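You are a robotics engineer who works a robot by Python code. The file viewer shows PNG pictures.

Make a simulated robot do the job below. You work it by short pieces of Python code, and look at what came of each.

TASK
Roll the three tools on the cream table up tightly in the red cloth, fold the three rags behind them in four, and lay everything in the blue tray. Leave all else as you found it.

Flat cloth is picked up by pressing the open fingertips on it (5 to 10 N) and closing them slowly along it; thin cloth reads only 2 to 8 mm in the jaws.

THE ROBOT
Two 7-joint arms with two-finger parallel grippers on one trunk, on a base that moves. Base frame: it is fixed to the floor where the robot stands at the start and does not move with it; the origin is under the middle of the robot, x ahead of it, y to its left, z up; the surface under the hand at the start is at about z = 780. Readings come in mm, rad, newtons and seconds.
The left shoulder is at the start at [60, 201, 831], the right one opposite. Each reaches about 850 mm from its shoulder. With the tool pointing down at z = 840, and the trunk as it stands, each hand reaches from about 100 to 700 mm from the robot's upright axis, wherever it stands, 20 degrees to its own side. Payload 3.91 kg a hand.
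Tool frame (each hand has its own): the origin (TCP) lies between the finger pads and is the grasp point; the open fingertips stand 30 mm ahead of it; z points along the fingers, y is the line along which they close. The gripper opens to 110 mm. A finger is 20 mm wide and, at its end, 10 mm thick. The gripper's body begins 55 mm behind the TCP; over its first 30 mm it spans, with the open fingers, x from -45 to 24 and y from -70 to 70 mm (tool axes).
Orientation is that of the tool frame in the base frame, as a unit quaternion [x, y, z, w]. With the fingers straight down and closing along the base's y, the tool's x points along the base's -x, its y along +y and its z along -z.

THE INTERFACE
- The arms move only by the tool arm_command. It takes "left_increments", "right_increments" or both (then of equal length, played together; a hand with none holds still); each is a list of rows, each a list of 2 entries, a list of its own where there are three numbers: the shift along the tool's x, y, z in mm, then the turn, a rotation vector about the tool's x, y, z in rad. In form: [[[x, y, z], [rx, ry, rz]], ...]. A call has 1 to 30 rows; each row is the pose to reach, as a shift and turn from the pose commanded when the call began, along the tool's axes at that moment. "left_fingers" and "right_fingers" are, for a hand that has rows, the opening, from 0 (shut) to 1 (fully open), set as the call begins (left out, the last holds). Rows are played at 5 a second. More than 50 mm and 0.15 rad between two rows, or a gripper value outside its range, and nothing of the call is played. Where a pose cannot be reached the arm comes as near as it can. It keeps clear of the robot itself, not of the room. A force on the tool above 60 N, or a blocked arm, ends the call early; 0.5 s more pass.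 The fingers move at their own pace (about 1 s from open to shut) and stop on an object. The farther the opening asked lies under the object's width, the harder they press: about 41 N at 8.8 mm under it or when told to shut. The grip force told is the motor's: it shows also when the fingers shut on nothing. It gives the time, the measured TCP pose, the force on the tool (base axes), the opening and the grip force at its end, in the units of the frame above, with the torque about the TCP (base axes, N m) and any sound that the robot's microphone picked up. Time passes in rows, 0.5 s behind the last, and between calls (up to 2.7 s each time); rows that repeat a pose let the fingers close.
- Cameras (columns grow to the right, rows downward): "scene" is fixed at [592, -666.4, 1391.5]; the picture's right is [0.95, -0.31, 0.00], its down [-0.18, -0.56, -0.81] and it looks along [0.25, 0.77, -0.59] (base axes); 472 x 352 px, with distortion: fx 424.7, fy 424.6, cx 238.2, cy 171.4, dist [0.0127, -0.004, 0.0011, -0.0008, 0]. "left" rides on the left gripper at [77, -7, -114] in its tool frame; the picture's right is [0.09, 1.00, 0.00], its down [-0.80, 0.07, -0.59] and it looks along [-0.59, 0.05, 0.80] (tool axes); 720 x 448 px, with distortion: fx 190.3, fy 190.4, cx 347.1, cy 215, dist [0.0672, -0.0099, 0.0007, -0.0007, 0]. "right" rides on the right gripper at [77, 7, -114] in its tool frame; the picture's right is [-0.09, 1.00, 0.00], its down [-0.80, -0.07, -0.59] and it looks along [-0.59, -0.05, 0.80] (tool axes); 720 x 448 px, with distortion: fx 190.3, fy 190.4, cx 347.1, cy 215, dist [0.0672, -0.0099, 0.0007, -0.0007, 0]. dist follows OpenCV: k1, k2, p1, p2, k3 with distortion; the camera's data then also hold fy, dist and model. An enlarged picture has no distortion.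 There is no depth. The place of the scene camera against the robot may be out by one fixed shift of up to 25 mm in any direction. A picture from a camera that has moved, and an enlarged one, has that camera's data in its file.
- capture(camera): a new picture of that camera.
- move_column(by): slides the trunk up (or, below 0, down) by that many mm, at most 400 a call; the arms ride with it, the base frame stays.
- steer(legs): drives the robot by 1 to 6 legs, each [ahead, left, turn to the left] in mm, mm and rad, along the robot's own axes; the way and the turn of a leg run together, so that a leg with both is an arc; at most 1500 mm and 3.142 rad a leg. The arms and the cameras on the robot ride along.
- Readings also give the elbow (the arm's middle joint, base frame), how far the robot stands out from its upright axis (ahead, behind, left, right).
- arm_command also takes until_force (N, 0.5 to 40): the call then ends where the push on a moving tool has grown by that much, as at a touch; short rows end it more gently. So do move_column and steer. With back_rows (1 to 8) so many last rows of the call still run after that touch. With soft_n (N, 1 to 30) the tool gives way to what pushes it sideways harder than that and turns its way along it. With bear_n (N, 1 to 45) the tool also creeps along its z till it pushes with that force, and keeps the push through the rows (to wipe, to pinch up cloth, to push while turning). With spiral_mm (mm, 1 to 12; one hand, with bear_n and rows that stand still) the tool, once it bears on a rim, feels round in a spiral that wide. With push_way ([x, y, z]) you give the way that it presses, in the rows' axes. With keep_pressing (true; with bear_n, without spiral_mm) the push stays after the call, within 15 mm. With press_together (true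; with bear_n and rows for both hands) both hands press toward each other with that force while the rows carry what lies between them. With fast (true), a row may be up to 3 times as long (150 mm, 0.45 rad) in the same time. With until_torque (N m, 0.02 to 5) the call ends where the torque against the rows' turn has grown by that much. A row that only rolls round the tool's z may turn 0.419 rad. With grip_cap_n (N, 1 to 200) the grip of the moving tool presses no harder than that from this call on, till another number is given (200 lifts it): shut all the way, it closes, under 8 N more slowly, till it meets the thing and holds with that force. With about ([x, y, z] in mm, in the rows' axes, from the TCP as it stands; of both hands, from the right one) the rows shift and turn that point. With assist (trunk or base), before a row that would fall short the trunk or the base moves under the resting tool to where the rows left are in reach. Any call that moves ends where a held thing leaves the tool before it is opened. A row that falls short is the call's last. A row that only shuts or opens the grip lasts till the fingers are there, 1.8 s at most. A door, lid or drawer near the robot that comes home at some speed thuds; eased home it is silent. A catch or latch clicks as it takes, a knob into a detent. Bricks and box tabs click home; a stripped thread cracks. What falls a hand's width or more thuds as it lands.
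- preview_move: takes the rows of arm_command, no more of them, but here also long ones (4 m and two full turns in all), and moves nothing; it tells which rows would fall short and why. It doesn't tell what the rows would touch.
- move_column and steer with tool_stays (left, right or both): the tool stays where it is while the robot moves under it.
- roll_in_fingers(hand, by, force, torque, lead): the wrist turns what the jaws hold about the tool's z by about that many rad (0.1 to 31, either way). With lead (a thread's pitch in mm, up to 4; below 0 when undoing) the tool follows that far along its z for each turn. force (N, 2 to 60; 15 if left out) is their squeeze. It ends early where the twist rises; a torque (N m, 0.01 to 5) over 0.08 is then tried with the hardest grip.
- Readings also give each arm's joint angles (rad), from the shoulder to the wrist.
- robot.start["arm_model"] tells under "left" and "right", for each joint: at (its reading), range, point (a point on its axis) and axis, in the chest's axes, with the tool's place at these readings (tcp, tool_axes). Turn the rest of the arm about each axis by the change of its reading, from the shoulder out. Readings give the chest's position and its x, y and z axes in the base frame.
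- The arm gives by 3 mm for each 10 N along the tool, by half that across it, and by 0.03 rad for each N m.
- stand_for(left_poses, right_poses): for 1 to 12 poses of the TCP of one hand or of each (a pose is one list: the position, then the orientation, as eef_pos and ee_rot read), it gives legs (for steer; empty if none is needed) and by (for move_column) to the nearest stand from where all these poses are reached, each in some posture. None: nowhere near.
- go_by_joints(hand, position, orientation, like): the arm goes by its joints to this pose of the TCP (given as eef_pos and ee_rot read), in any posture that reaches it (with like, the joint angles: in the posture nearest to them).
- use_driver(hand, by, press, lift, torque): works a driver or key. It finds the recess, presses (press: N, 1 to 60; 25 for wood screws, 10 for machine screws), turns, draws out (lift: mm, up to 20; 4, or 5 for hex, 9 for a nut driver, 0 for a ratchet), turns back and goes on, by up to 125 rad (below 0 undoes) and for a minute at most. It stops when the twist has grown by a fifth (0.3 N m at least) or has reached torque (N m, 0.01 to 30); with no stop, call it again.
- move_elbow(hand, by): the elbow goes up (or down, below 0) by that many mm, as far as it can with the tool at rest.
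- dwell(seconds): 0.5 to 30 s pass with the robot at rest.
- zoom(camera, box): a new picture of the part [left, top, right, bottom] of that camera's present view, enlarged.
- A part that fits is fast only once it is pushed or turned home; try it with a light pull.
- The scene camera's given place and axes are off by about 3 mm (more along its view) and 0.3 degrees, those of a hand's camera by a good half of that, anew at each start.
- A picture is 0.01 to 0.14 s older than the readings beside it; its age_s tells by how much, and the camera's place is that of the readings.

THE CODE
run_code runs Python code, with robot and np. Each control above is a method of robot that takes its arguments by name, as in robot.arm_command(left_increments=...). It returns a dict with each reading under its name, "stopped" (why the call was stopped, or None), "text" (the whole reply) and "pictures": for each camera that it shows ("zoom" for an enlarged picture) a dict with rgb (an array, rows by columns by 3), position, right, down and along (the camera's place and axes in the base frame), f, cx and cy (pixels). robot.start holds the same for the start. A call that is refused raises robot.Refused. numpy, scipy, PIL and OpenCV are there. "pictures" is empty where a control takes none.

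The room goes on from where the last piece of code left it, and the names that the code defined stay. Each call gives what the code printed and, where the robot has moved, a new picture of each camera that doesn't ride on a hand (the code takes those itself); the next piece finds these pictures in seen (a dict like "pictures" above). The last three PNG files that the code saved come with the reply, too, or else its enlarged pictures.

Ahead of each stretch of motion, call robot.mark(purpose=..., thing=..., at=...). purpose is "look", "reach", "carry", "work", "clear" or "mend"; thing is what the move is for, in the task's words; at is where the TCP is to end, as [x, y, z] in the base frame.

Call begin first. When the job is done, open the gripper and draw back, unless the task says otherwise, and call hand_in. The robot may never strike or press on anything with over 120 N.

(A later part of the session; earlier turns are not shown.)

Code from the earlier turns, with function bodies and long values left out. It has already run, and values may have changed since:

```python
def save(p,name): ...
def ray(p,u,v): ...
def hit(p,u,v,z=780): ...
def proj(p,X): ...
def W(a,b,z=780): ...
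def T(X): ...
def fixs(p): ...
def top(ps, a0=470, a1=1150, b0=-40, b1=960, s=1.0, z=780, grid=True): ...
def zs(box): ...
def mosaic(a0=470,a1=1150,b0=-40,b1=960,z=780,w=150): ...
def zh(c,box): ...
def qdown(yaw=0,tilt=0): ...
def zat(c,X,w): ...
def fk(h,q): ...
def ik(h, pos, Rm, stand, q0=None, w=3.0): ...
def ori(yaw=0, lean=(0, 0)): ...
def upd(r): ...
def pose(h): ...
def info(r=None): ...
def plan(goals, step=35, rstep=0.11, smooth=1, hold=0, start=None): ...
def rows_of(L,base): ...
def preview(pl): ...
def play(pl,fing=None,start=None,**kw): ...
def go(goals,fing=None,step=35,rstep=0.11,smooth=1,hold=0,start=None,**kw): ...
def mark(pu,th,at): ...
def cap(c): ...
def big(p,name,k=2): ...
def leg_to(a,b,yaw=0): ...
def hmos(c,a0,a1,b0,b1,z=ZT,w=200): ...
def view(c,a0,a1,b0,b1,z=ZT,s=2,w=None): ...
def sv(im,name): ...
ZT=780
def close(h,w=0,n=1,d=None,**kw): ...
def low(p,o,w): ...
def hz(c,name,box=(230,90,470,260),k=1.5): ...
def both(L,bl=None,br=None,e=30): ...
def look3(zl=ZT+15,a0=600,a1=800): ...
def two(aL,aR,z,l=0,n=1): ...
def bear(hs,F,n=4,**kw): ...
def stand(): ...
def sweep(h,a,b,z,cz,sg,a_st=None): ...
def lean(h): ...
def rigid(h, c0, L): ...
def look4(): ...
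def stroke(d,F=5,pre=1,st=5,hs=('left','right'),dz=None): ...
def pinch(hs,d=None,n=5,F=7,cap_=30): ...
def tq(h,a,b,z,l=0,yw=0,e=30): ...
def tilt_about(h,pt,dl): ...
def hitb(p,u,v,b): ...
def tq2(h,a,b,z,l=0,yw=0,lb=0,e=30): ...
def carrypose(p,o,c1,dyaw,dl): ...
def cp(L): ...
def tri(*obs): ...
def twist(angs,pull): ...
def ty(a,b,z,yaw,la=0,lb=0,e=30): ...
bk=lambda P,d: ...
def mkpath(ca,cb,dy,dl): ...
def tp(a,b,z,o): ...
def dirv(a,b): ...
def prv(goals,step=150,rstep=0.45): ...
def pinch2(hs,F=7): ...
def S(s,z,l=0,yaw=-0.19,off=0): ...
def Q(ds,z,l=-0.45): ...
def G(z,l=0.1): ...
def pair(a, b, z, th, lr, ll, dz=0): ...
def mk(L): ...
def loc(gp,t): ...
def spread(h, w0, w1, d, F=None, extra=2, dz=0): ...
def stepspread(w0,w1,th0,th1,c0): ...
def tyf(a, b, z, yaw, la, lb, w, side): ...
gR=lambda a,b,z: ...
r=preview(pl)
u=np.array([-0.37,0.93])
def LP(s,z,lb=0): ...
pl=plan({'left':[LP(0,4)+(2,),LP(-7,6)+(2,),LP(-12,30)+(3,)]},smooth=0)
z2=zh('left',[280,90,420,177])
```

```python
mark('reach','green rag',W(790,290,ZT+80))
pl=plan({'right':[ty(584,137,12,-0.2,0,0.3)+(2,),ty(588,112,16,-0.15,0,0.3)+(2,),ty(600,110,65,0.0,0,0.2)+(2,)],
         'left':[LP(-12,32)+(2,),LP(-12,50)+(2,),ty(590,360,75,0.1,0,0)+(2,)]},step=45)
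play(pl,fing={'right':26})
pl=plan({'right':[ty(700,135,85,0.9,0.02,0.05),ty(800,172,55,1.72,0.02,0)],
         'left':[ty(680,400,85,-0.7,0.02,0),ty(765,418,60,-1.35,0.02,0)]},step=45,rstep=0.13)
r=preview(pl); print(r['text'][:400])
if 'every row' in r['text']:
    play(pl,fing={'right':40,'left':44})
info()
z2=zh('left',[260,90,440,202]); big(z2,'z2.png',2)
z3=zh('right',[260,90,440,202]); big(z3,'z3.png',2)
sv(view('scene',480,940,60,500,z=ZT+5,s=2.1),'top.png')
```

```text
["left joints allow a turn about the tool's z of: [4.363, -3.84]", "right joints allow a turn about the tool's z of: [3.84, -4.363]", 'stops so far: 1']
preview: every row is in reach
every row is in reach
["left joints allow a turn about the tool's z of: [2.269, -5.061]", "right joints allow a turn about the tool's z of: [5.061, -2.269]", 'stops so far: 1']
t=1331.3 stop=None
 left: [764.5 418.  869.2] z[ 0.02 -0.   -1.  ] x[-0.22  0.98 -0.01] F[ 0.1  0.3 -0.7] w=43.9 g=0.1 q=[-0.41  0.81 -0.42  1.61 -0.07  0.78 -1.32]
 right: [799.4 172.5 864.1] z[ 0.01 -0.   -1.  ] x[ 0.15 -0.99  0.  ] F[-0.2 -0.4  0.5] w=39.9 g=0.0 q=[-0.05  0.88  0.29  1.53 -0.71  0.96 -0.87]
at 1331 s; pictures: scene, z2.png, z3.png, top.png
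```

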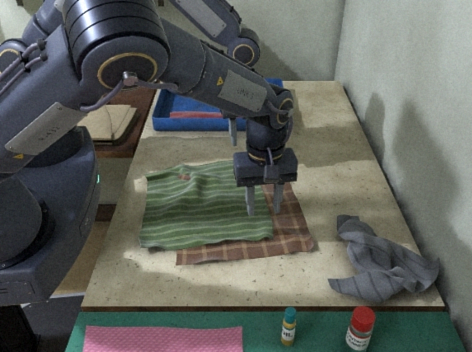

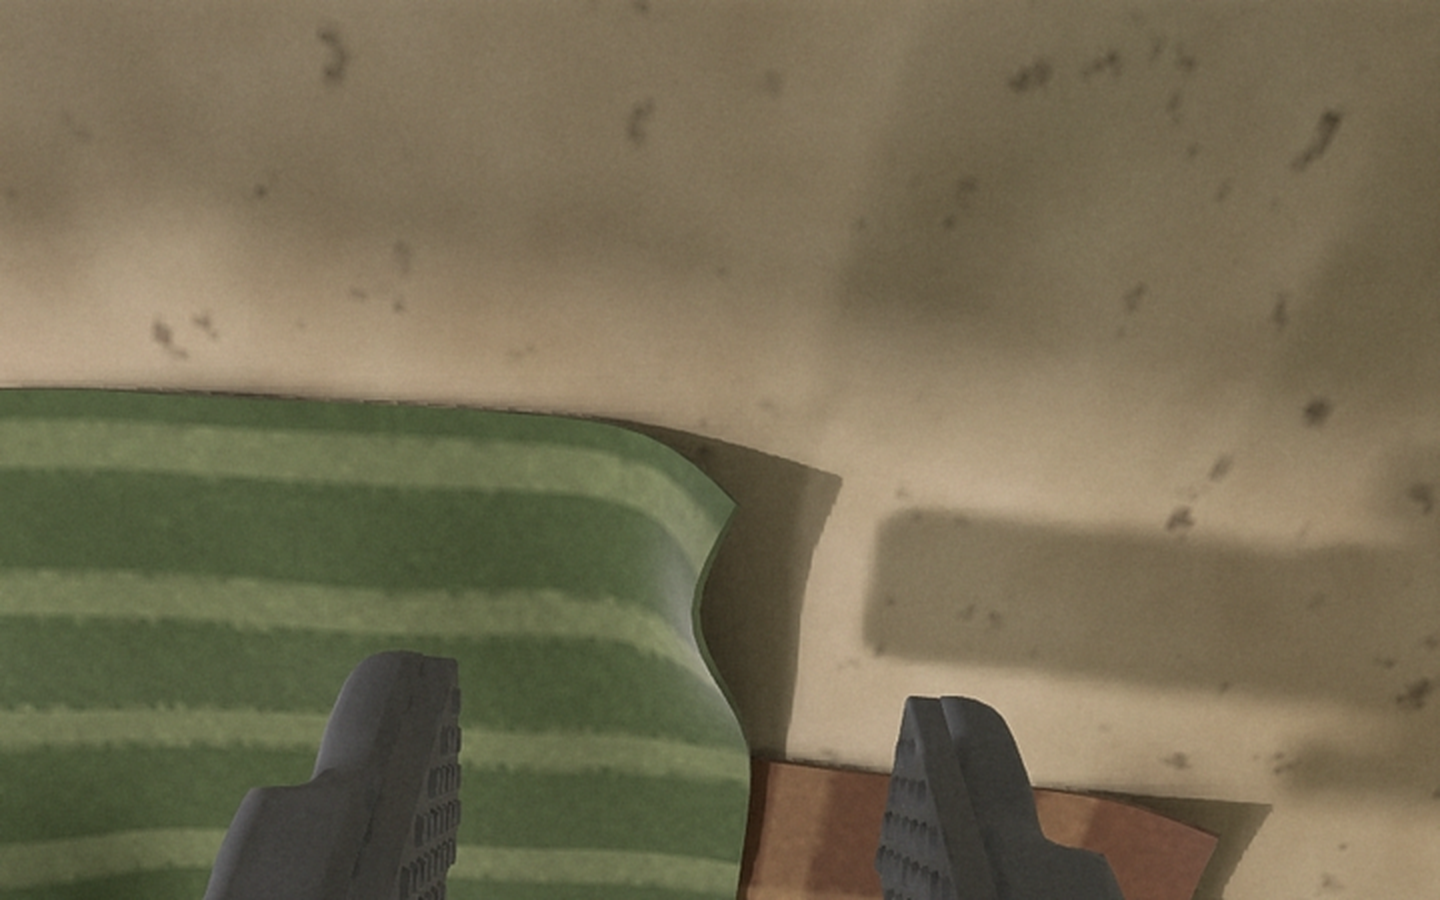

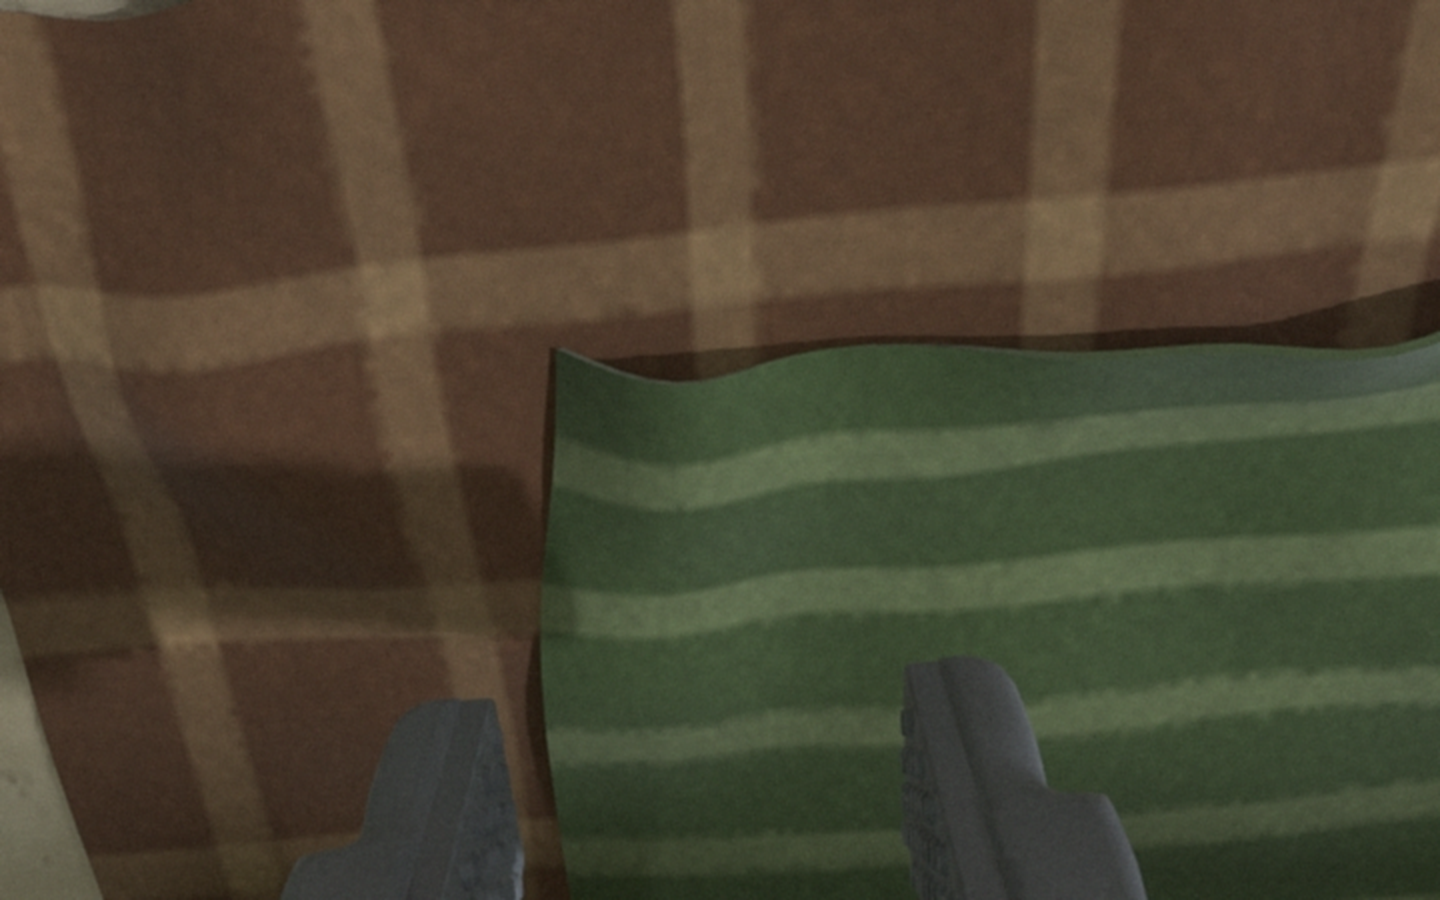

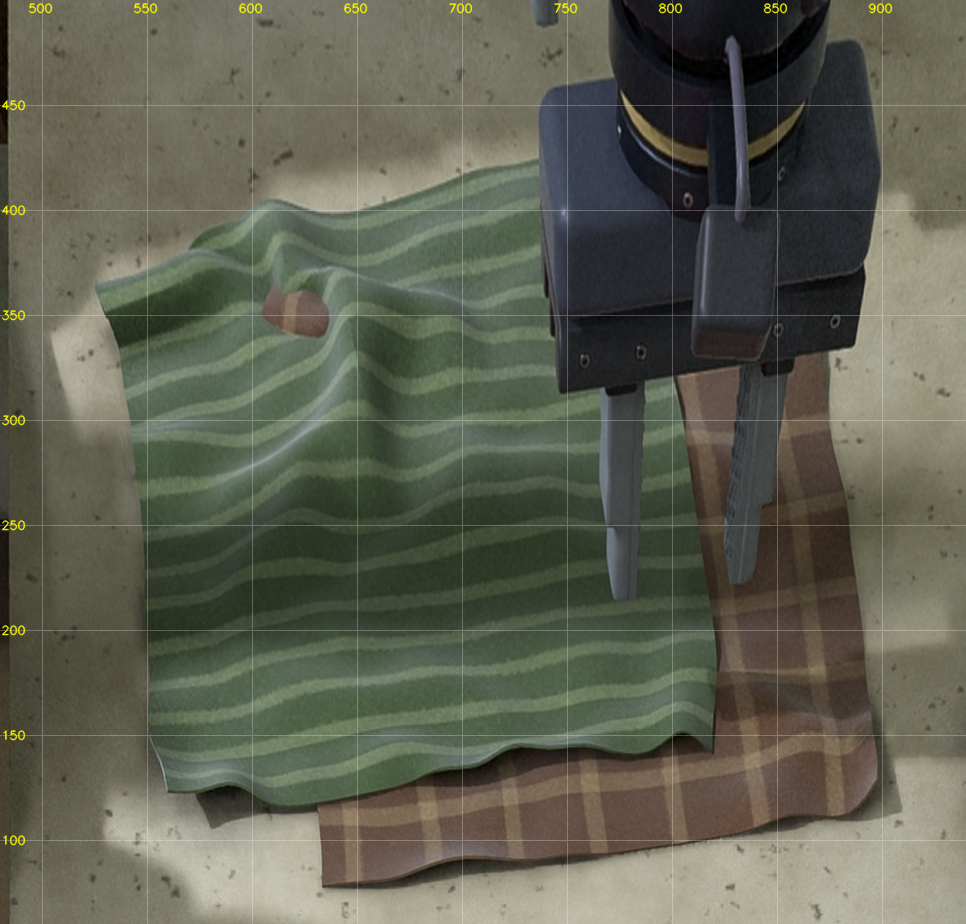

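```python
for u_,v_,z_ in [(738,503,16),(620,422,3),(750,760,5),(695,610,16),(400,402,3)]: print('L',T(hit(z2,u_/2,v_/2,ZT+z_)).round(0))
for u_,v_,z_ in [(555,347,6),(545,620,6),(900,345,6)]: print('R',T(hit(z3,u_/2,v_/2,ZT+z_)).round(0))
```

```text
L [767. 432. 796.]
L [751. 433. 783.]
L [782. 393. 785.]
L [766. 417. 796.]
L [724. 427. 783.]
R [820. 143. 786.]
R [821. 178. 786.]
R [779. 140. 786.]
at 1331 s; pictures: none, as the robot has not moved
```

```python
mark('reach','green rag',W(785,290,ZT+33))
go({'left':[ty(759,414,25,-1.33,0,0)+(2,),ty(759,414,5,-1.33,0,0)+(2,)],'right':[ty(807,164,25,1.6,0.03,0)+(2,),ty(807,164,7,1.6,0.03,0)+(2,)]})
pinch2(['left','right'],F=5)
info()
z2=zh('left',[260,110,440,222]); big(z2,'z2.png',2)
z3=zh('right',[260,110,440,222]); big(z3,'z3.png',2)
```

```text
["left joints allow a turn about the tool's z of: [2.269, -5.061]", "right joints allow a turn about the tool's z of: [4.887, -2.443]", 'stops so far: 1']
t=1338.2 stop=None
 left: [759.2 412.5 812.4] z[ 0. -0. -1.] x[-0.24  0.97 -0.  ] F[-0.3 -1.6  4.7] w=2.1 g=25.0 q=[-0.37  0.93 -0.41  1.62 -0.03  0.67 -1.32]
 right: [806.5 164.8 812.6] z[ 0.03  0.01 -1.  ] x[ 0.03 -1.   -0.01] F[-1.4  0.7  4.6] w=2.5 g=25.5 q=[-0.05  0.97  0.22  1.53 -0.75  0.83 -0.74]
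at 1338 s; pictures: scene, z2.png, z3.png
```

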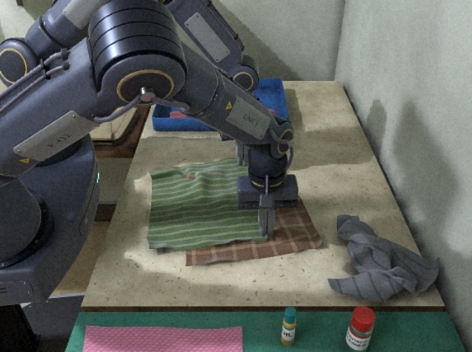

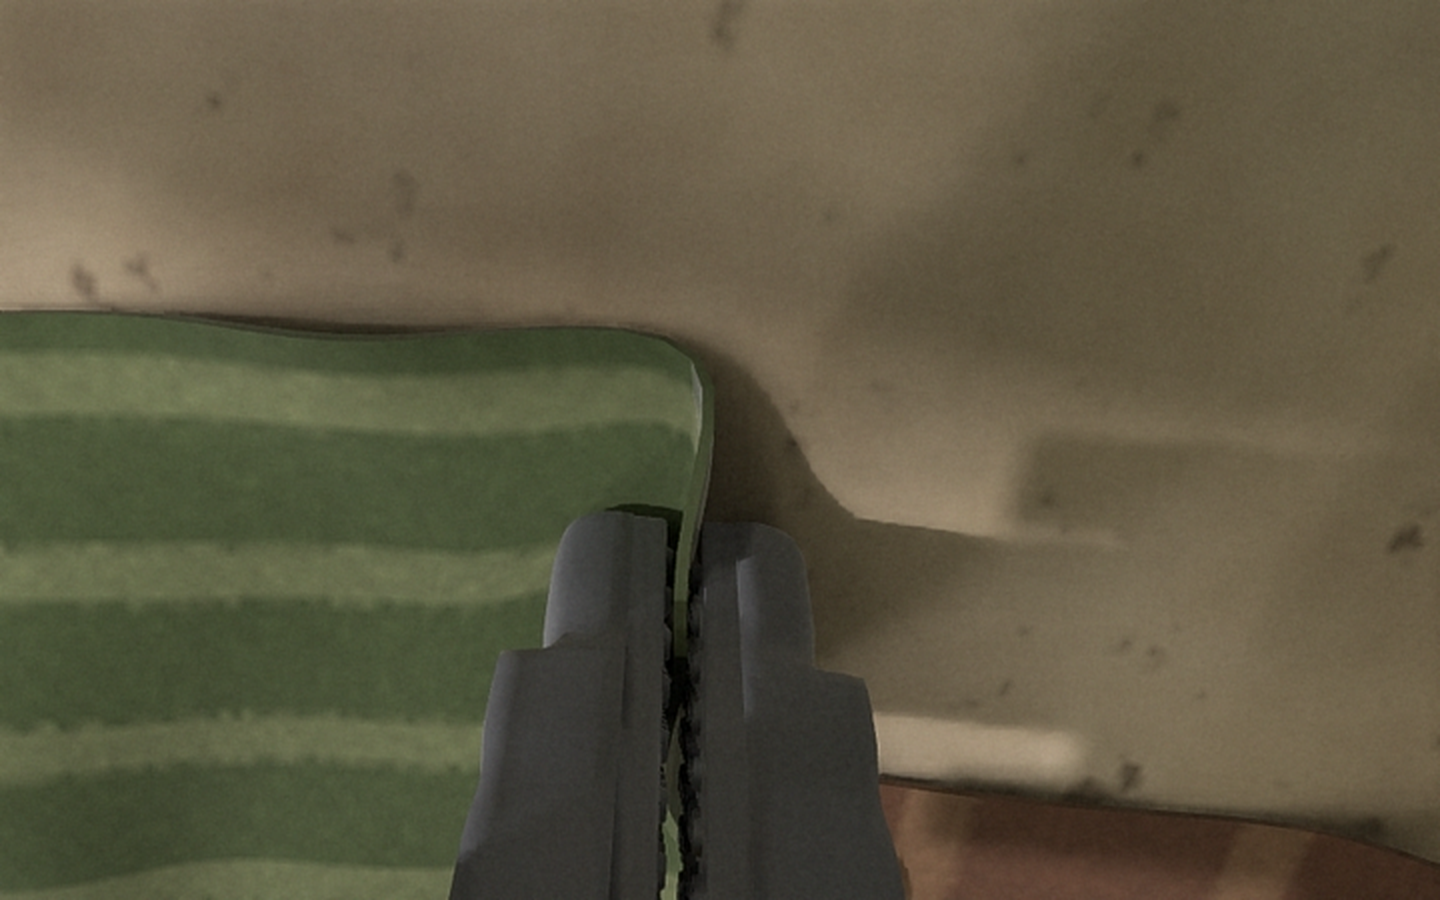

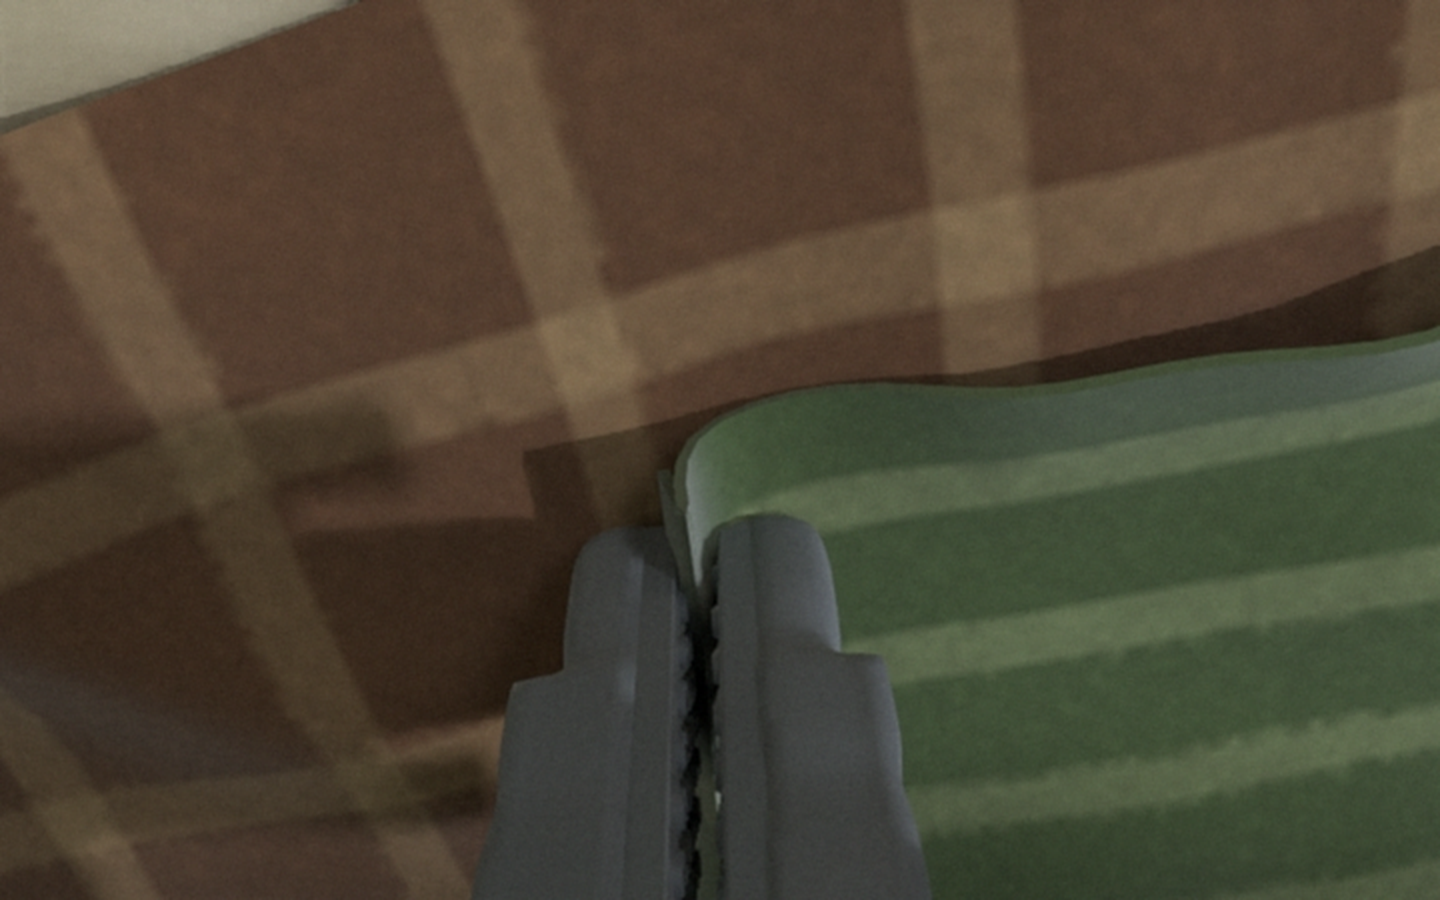

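```python
mark('work','green rag',W(690,275,ZT+145))
pl=plan({'left':[ty(762,416,35,-1.35,0,0)+(2,),ty(725,412,90,-1.38,0.12,0),ty(670,402,118,-1.38,0.25,0)],
         'right':[ty(808,166,35,1.65,0.03,0)+(2,),ty(770,162,90,1.72,0.12,0),ty(715,152,118,1.75,0.25,0)]},step=28)
r=preview(pl); print(r['text'][:400])
if 'every row' in r['text']:
    play(pl)
info()
sv(view('scene',480,940,60,500,z=ZT+5,s=2.1),'top.png')
sv(view('left',480,760,200,480,z=ZT+5,s=2.5),'lt.png')
sv(view('right',480,760,60,340,z=ZT+5,s=2.5),'rt.png')
```

```text
preview: every row is in reach
every row is in reach
["left joints allow a turn about the tool's z of: [2.269, -5.411]", "right joints allow a turn about the tool's z of: [5.236, -2.618]", 'stops so far: 1']
t=1340.5 stop=None
 left: [661.9 402.7 924.8] z[ 0.25 -0.   -0.97] x[-0.18  0.98 -0.05] F[ 0.7 -0.4 -0.3] w=2.1 g=25.1 q=[-0.73  0.43 -0.6   2.14 -0.26  0.46 -1.12]
 right: [706.9 152.3 924.2] z[ 0.25 -0.01 -0.97] x[ 0.17 -0.98  0.05] F[0.1 1.1 0.2] w=2.5 g=25.1 q=[-0.22  0.5   0.21  2.04 -0.9   0.73 -0.54]
at 1341 s; pictures: scene, top.png, lt.png, rt.png
```

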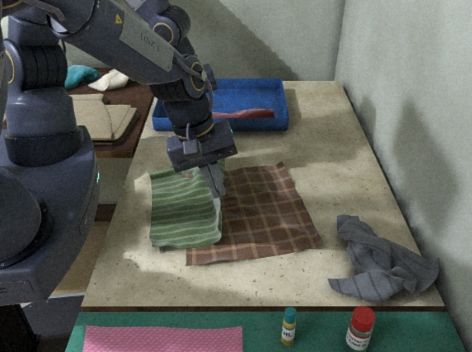

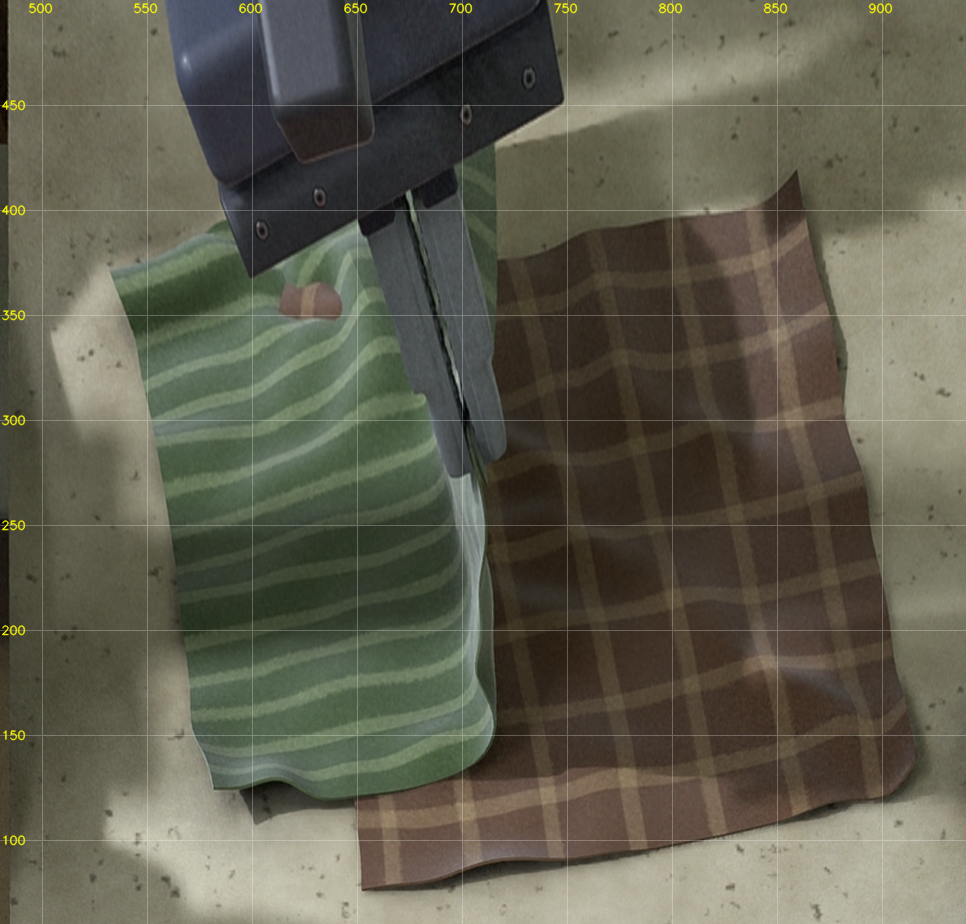

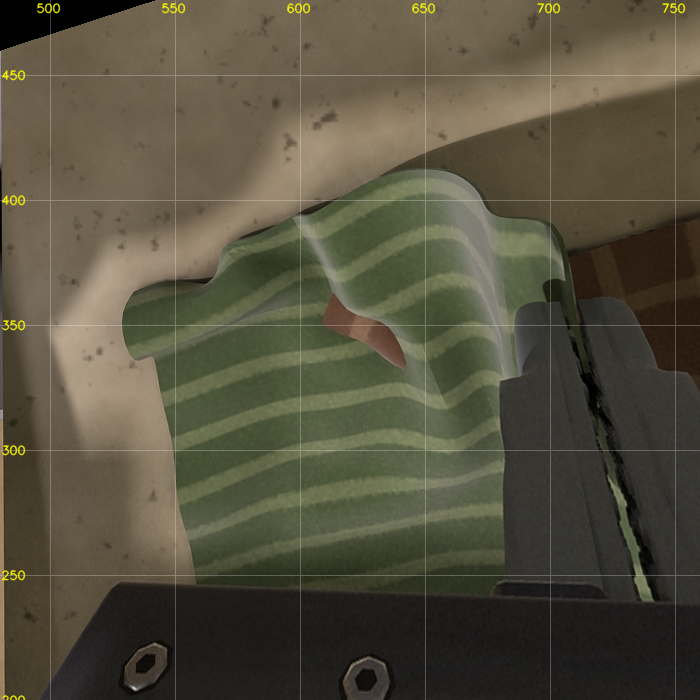

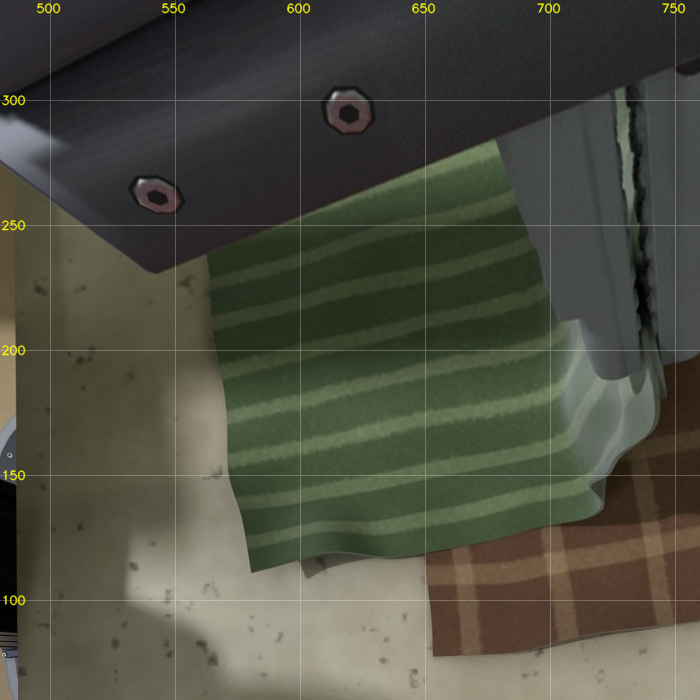

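```python
mark('work','green rag',W(560,262,ZT+42))
pl=plan({'left':[ty(600,395,85,-1.38,0.38,0),ty(560,388,45,-1.38,0.45,0),ty(546,385,20,-1.38,0.45,0)],
         'right':[ty(647,146,85,1.76,0.38,0),ty(607,139,45,1.76,0.45,0),ty(593,137,16,1.76,0.45,0)]},step=25)
r=preview(pl); print(r['text'][:400])
if 'every row' in r['text']:
    play(pl)
info()
z1=zs([120,145,270,257]); big(z1,'z1.png',2)
sv(view('left',480,760,200,480,z=ZT+5,s=2.5),'lt.png')
sv(view('right',480,760,60,340,z=ZT+5,s=2.5),'rt.png')
```

```text
preview: left hand would fall short: row 8, 9, 10, 11 (row 8: joint 4 at its end (1 is at the shoulder); short by 4.0 mm and 0.0 rad; the last pose is in reach with the trunk moved by -150.0 mm; with assist the robot looks for a place from which the rows are in reach)
left hand would fall short: row 8, 9, 10, 11 (row 8: joint 4 at its end (1 is at the shoulder); short by 4.0 mm and 0.0 rad; the last pose is in reach with the trunk moved by -150.0 mm; with assist the robot looks for a place from which the rows are in reach)
t=1340.5 stop=None
 left: [661.9 402.7 924.8] z[ 0.25 -0.   -0.97] x[-0.18  0.98 -0.05] F[ 0.7 -0.4 -0.3] w=2.1 g=25.1 q=[-0.73  0.43 -0.6   2.14 -0.26  0.46 -1.12]
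 right: [706.9 152.3 924.2] z[ 0.25 -0.01 -0.97] x[ 0.17 -0.98  0.05] F[0.1 1.1 0.2] w=2.5 g=25.1 q=[-0.22  0.5   0.21  2.04 -0.9   0.73 -0.54]
at 1341 s; pictures: scene, z1.png, lt.png, rt.png
```

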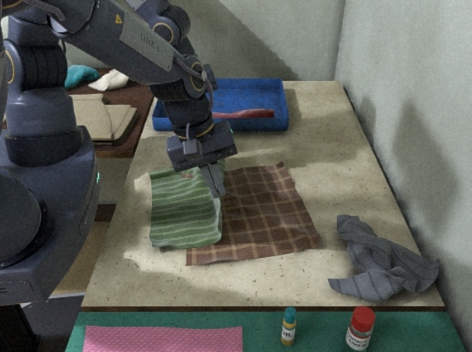

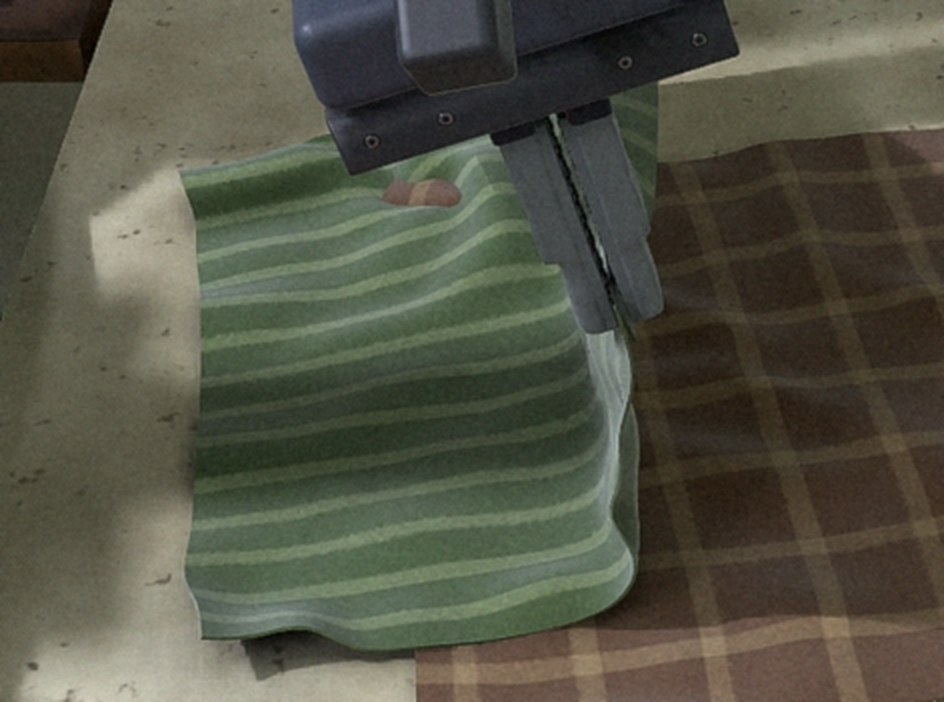

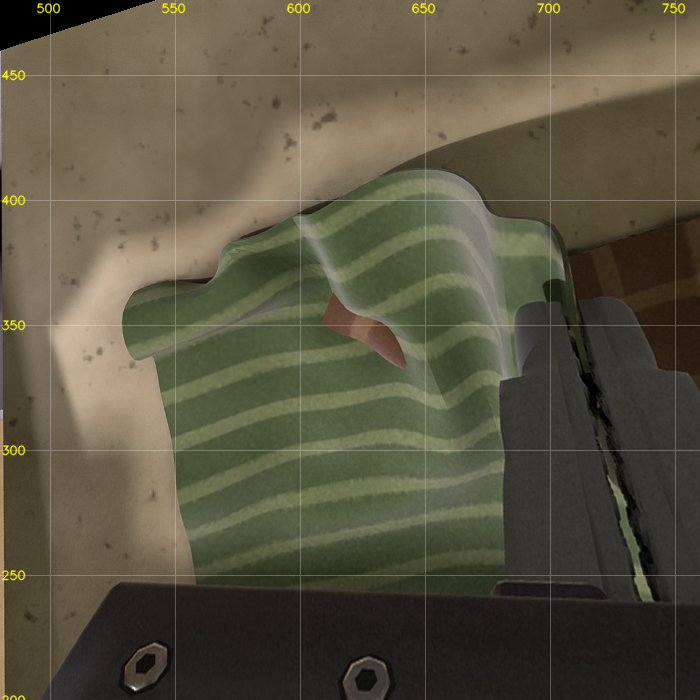

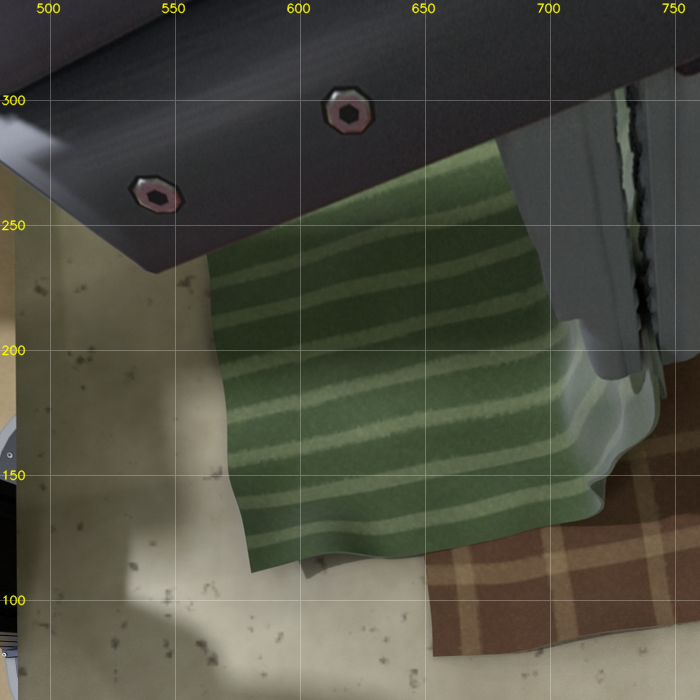

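```python
for la in (0.25,0.18,0.1,0.0):
    pl=plan({'left':[ty(600,395,85,-1.38,0.25,0),ty(560,388,45,-1.38,la,0),ty(546,385,20,-1.38,la,0)],
         'right':[ty(647,146,85,1.76,0.35,0),ty(607,139,45,1.76,0.4,0),ty(593,137,16,1.76,0.4,0)]},step=25)
    r=preview(pl); print(la,r['text'][:120])
    if 'every row' in r['text']:
        play(pl); break
info()
z1=zs([120,145,270,257]); big(z1,'z1.png',2)
sv(view('left',480,760,200,480,z=ZT+5,s=2.5),'lt.png')
sv(view('right',480,760,60,340,z=ZT+5,s=2.5),'rt.png')
```

```text
preview: every row is in reach
0.25 every row is in reach
["left joints allow a turn about the tool's z of: [3.142, -5.585]", "right joints allow a turn about the tool's z of: [2.793, -4.887]", 'stops so far: 1']
t=1343.3 stop=None
 left: [539.  385.6 829.2] z[ 0.24 -0.   -0.97] x[-0.18  0.98 -0.05] F[ 0.3 -0.2 -0.1] w=2.1 g=25.1 q=[-0.85  0.71 -0.7   2.58 -0.34 -0.18 -0.9 ]
 right: [580.8 136.6 824.3] z[ 0.39  0.01 -0.92] x[ 0.18 -0.98  0.07] F[0.5 1.4 0.7] w=2.3 g=25.4 q=[-0.46  0.76  0.08  2.54 -2.06  0.67  0.9 ]
at 1343 s; pictures: scene, z1.png, lt.png, rt.png
```

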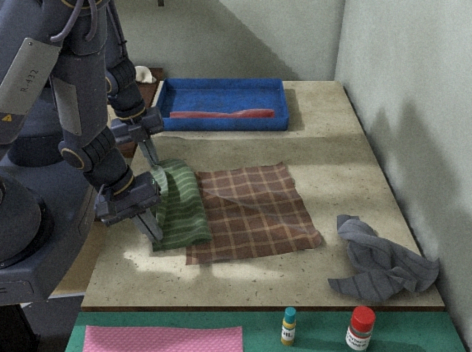

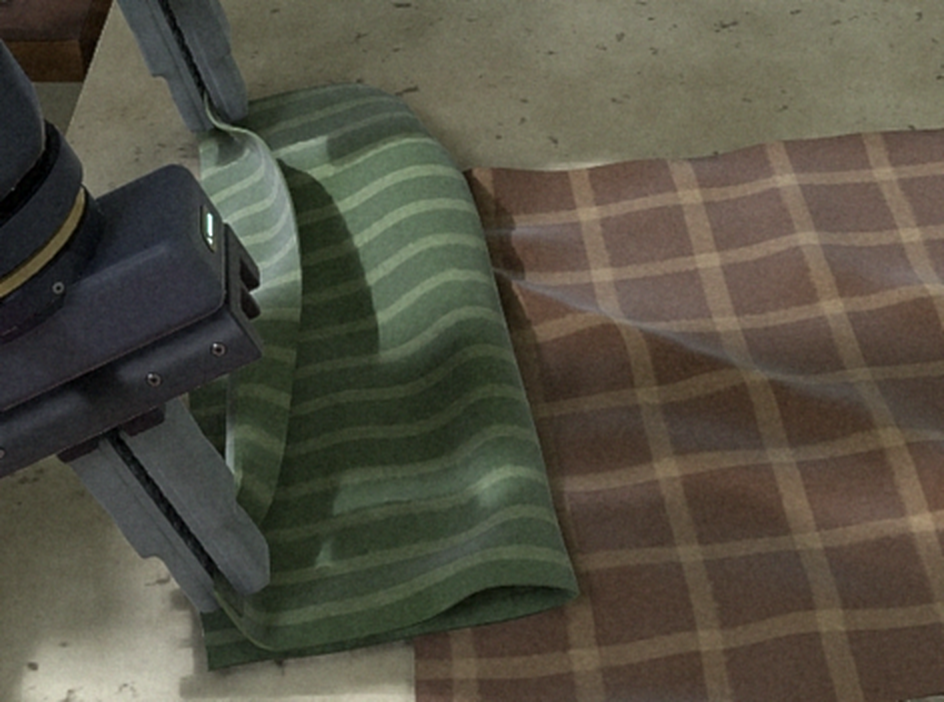

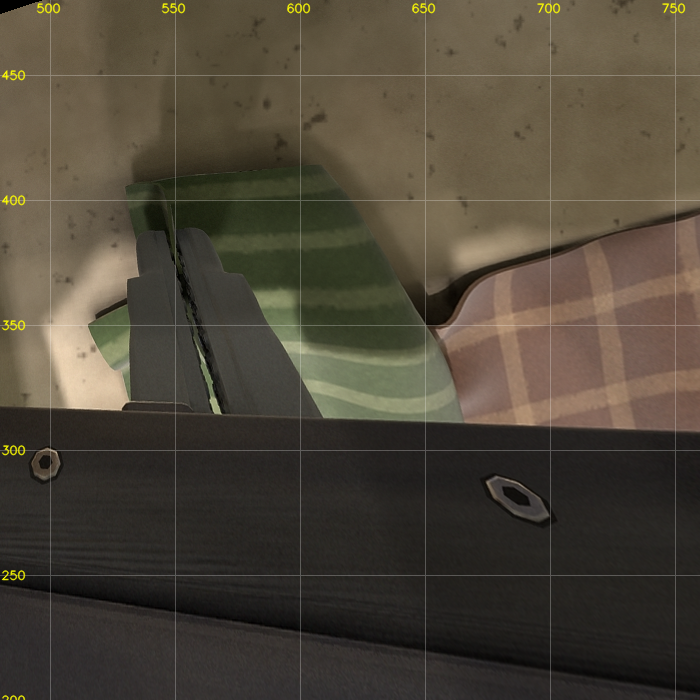

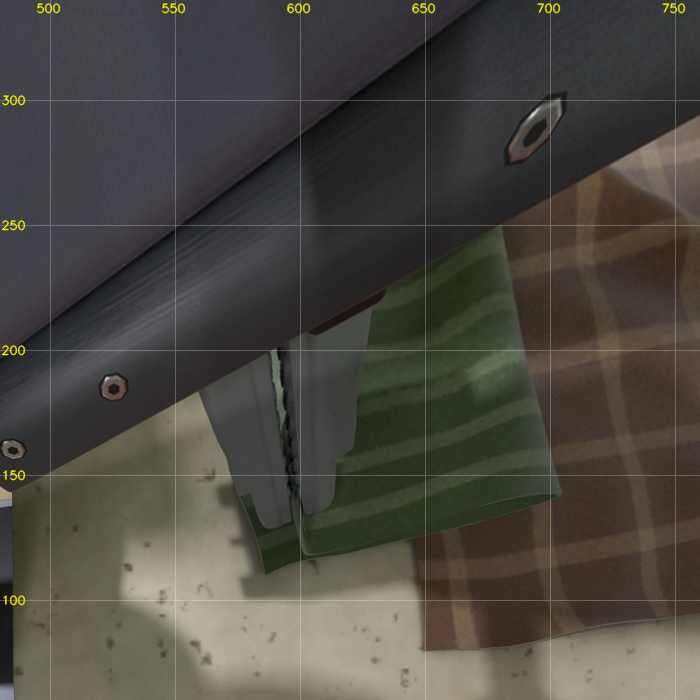

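```python
go({'left':[ty(534,392,20,-1.38,0.25,0)+(3,)],'right':[ty(594,133,15,1.76,0.45,0)+(3,)]})
info()
z1=zs([120,145,270,257]); big(z1,'z1.png',2)
```

```text
["left joints allow a turn about the tool's z of: [3.142, -5.585]", "right joints allow a turn about the tool's z of: [2.793, -4.887]", 'stops so far: 1']
t=1344.6 stop=None
 left: [526.6 391.7 829.3] z[ 0.25  0.   -0.97] x[-0.18  0.98 -0.04] F[ 0.9 -2.4  0.1] w=1.9 g=24.7 q=[-0.84  0.7  -0.72  2.63 -0.27 -0.23 -0.99]
 right: [581.5 133.8 822.2] z[ 0.43 -0.   -0.9 ] x[ 0.17 -0.98  0.08] F[0.3 3.3 0.6] w=2.5 g=25.0 q=[-0.46  0.79  0.1   2.56 -2.12  0.75  0.99]
at 1345 s; pictures: scene, z1.png
```

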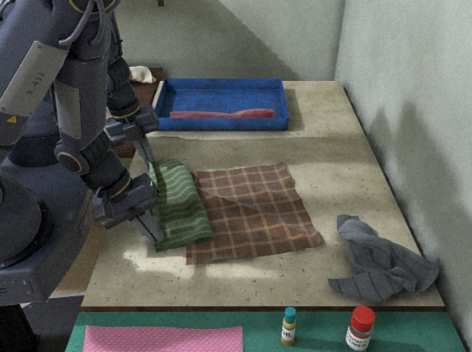

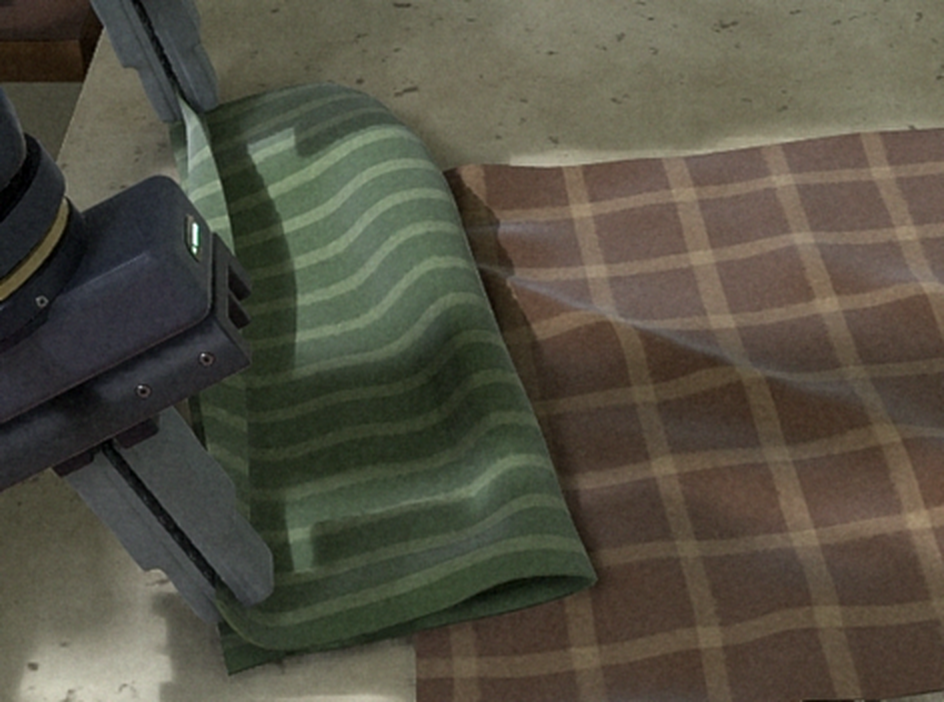

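```python
mark('clear','green rag',W(540,260,ZT+120))
pl=plan({'left':[ty(535,390,16,-1.38,0.22,0)+(2,),ty(508,385,14,-1.38,0.1,0)+(3,),ty(506,388,60,-1.38,0.05,0)+(2,),ty(560,400,110,-1.38,0.05,0)],
         'right':[ty(594,135,14,1.76,0.45,0)+(2,),ty(564,129,15,1.76,0.35,0)+(3,),ty(560,125,60,1.76,0.25,0)+(2,),ty(600,115,110,1.76,0.1,0)]},step=35)
r=preview(pl); print(r['text'][:220])
if 'every row' in r['text']:
    play(pl,fing={'left':22,'right':22})
info()
z1=zs([120,145,270,257]); big(z1,'z1.png',2)
sv(view('left',480,760,200,480,z=ZT+5,s=2.5),'lt.png')
sv(view('right',480,760,60,340,z=ZT+5,s=2.5),'rt.png')
```

```text
preview: every row is in reach
every row is in reach
["left joints allow a turn about the tool's z of: [2.094, -5.585]", "right joints allow a turn about the tool's z of: [5.411, -2.793]", 'stops so far: 1']
t=1347.6 stop=None
 left: [558.6 400.7 919.7] z[ 0.04  0.   -1.  ] x[-0.19  0.98 -0.01] F[ 0.2  0.4 -0.2] w=21.8 g=0.0 q=[-0.86  0.28 -0.67  2.34 -0.3   0.63 -1.05]
 right: [597.  113.7 919.9] z[ 0.11  0.   -0.99] x[ 0.18 -0.98  0.02] F[ 0.3 -0.1  0.5] w=22.5 g=0.2 q=[-0.22  0.29  0.22  2.34 -0.71  0.7  -0.63]
at 1348 s; pictures: scene, z1.png, lt.png, rt.png
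```

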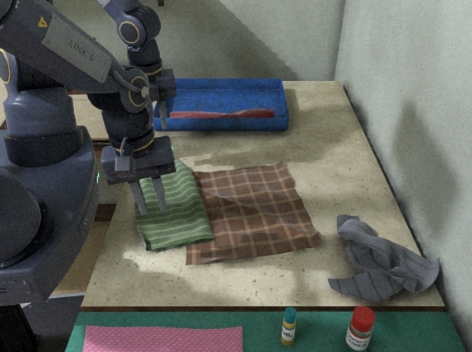

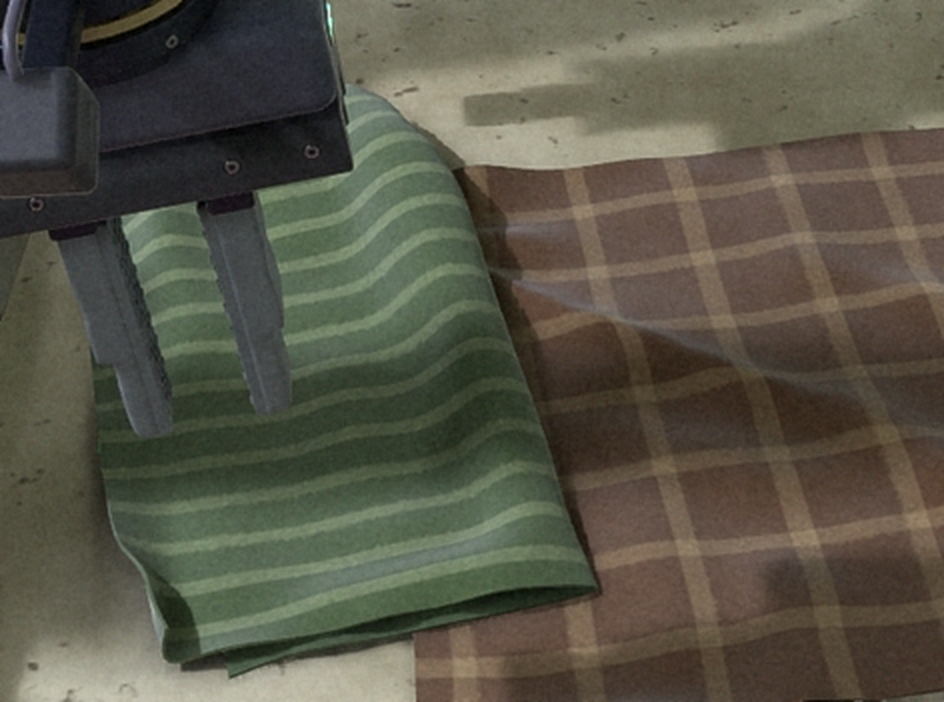

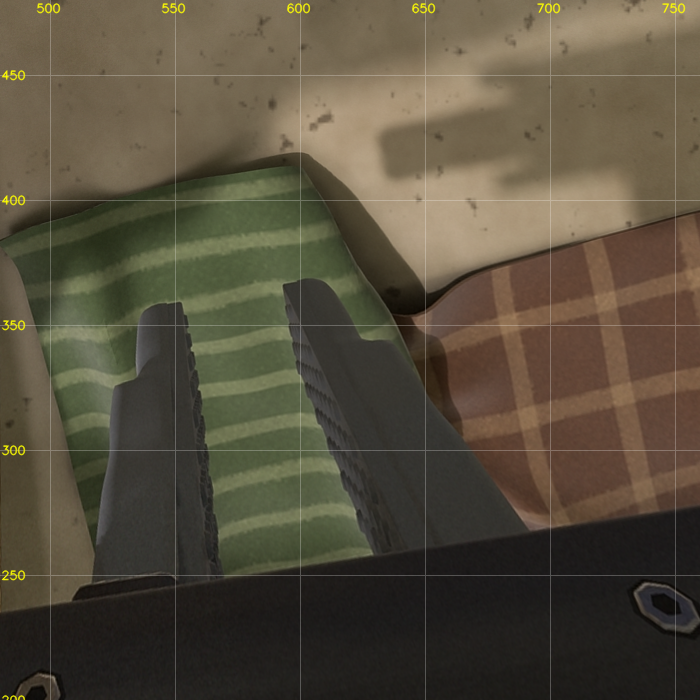

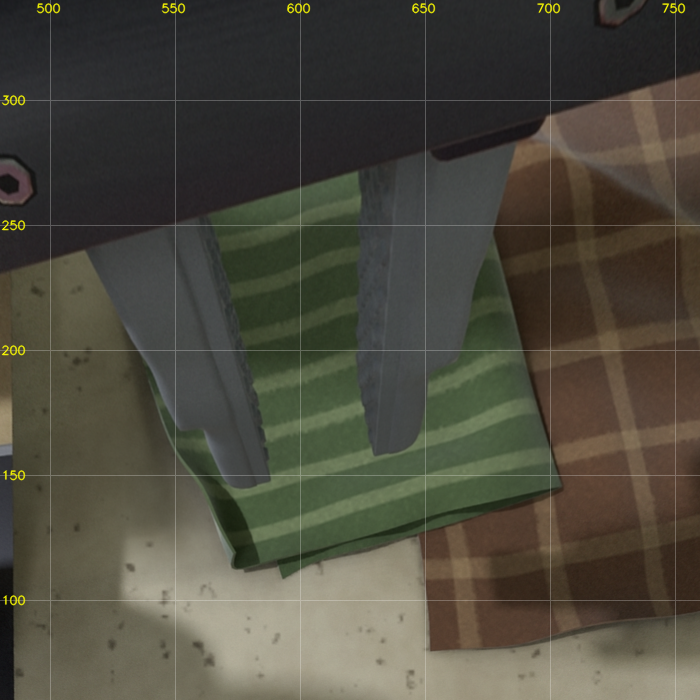

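```python
mark('mend','green rag',W(535,250,ZT+60))
pl=plan({'left':[ty(510,378,60,-1.3,0.0,0),ty(504,372,32,-1.28,0,0)],
         'right':[ty(572,130,65,1.85,0.0,0),ty(567,133,40,1.88,0,0)]},step=35)
r=preview(pl); print(r['text'][:220])
if 'every row' in r['text']:
    play(pl,fing={'left':38,'right':32})
info()
z2=zh('left',[260,110,440,222]); big(z2,'z2.png',2)
z3=zh('right',[260,110,440,222]); big(z3,'z3.png',2)
z1=zs([120,145,270,257]); big(z1,'z1.png',2)
```

```text
preview: every row is in reach
every row is in reach
["left joints allow a turn about the tool's z of: [2.967, -5.411]", "right joints allow a turn about the tool's z of: [5.411, -2.793]", 'stops so far: 1']
t=1349.1 stop=None
 left: [503.6 371.1 841.5] z[ 0.01  0.   -1.  ] x[-0.29  0.96  0.  ] F[ 0.3  0.2 -0.1] w=37.8 g=0.1 q=[-0.81  0.58 -0.56  2.53 -0.2   0.21 -0.89]
 right: [566.3 132.6 849.5] z[-0.01 -0.   -1.  ] x[ 0.31 -0.95  0.  ] F[-0.1  0.1  0.7] w=32.5 g=0.1 q=[-0.28  0.57  0.15  2.38 -0.87  0.53 -0.51]
at 1349 s; pictures: scene, z2.png, z3.png, z1.png
```

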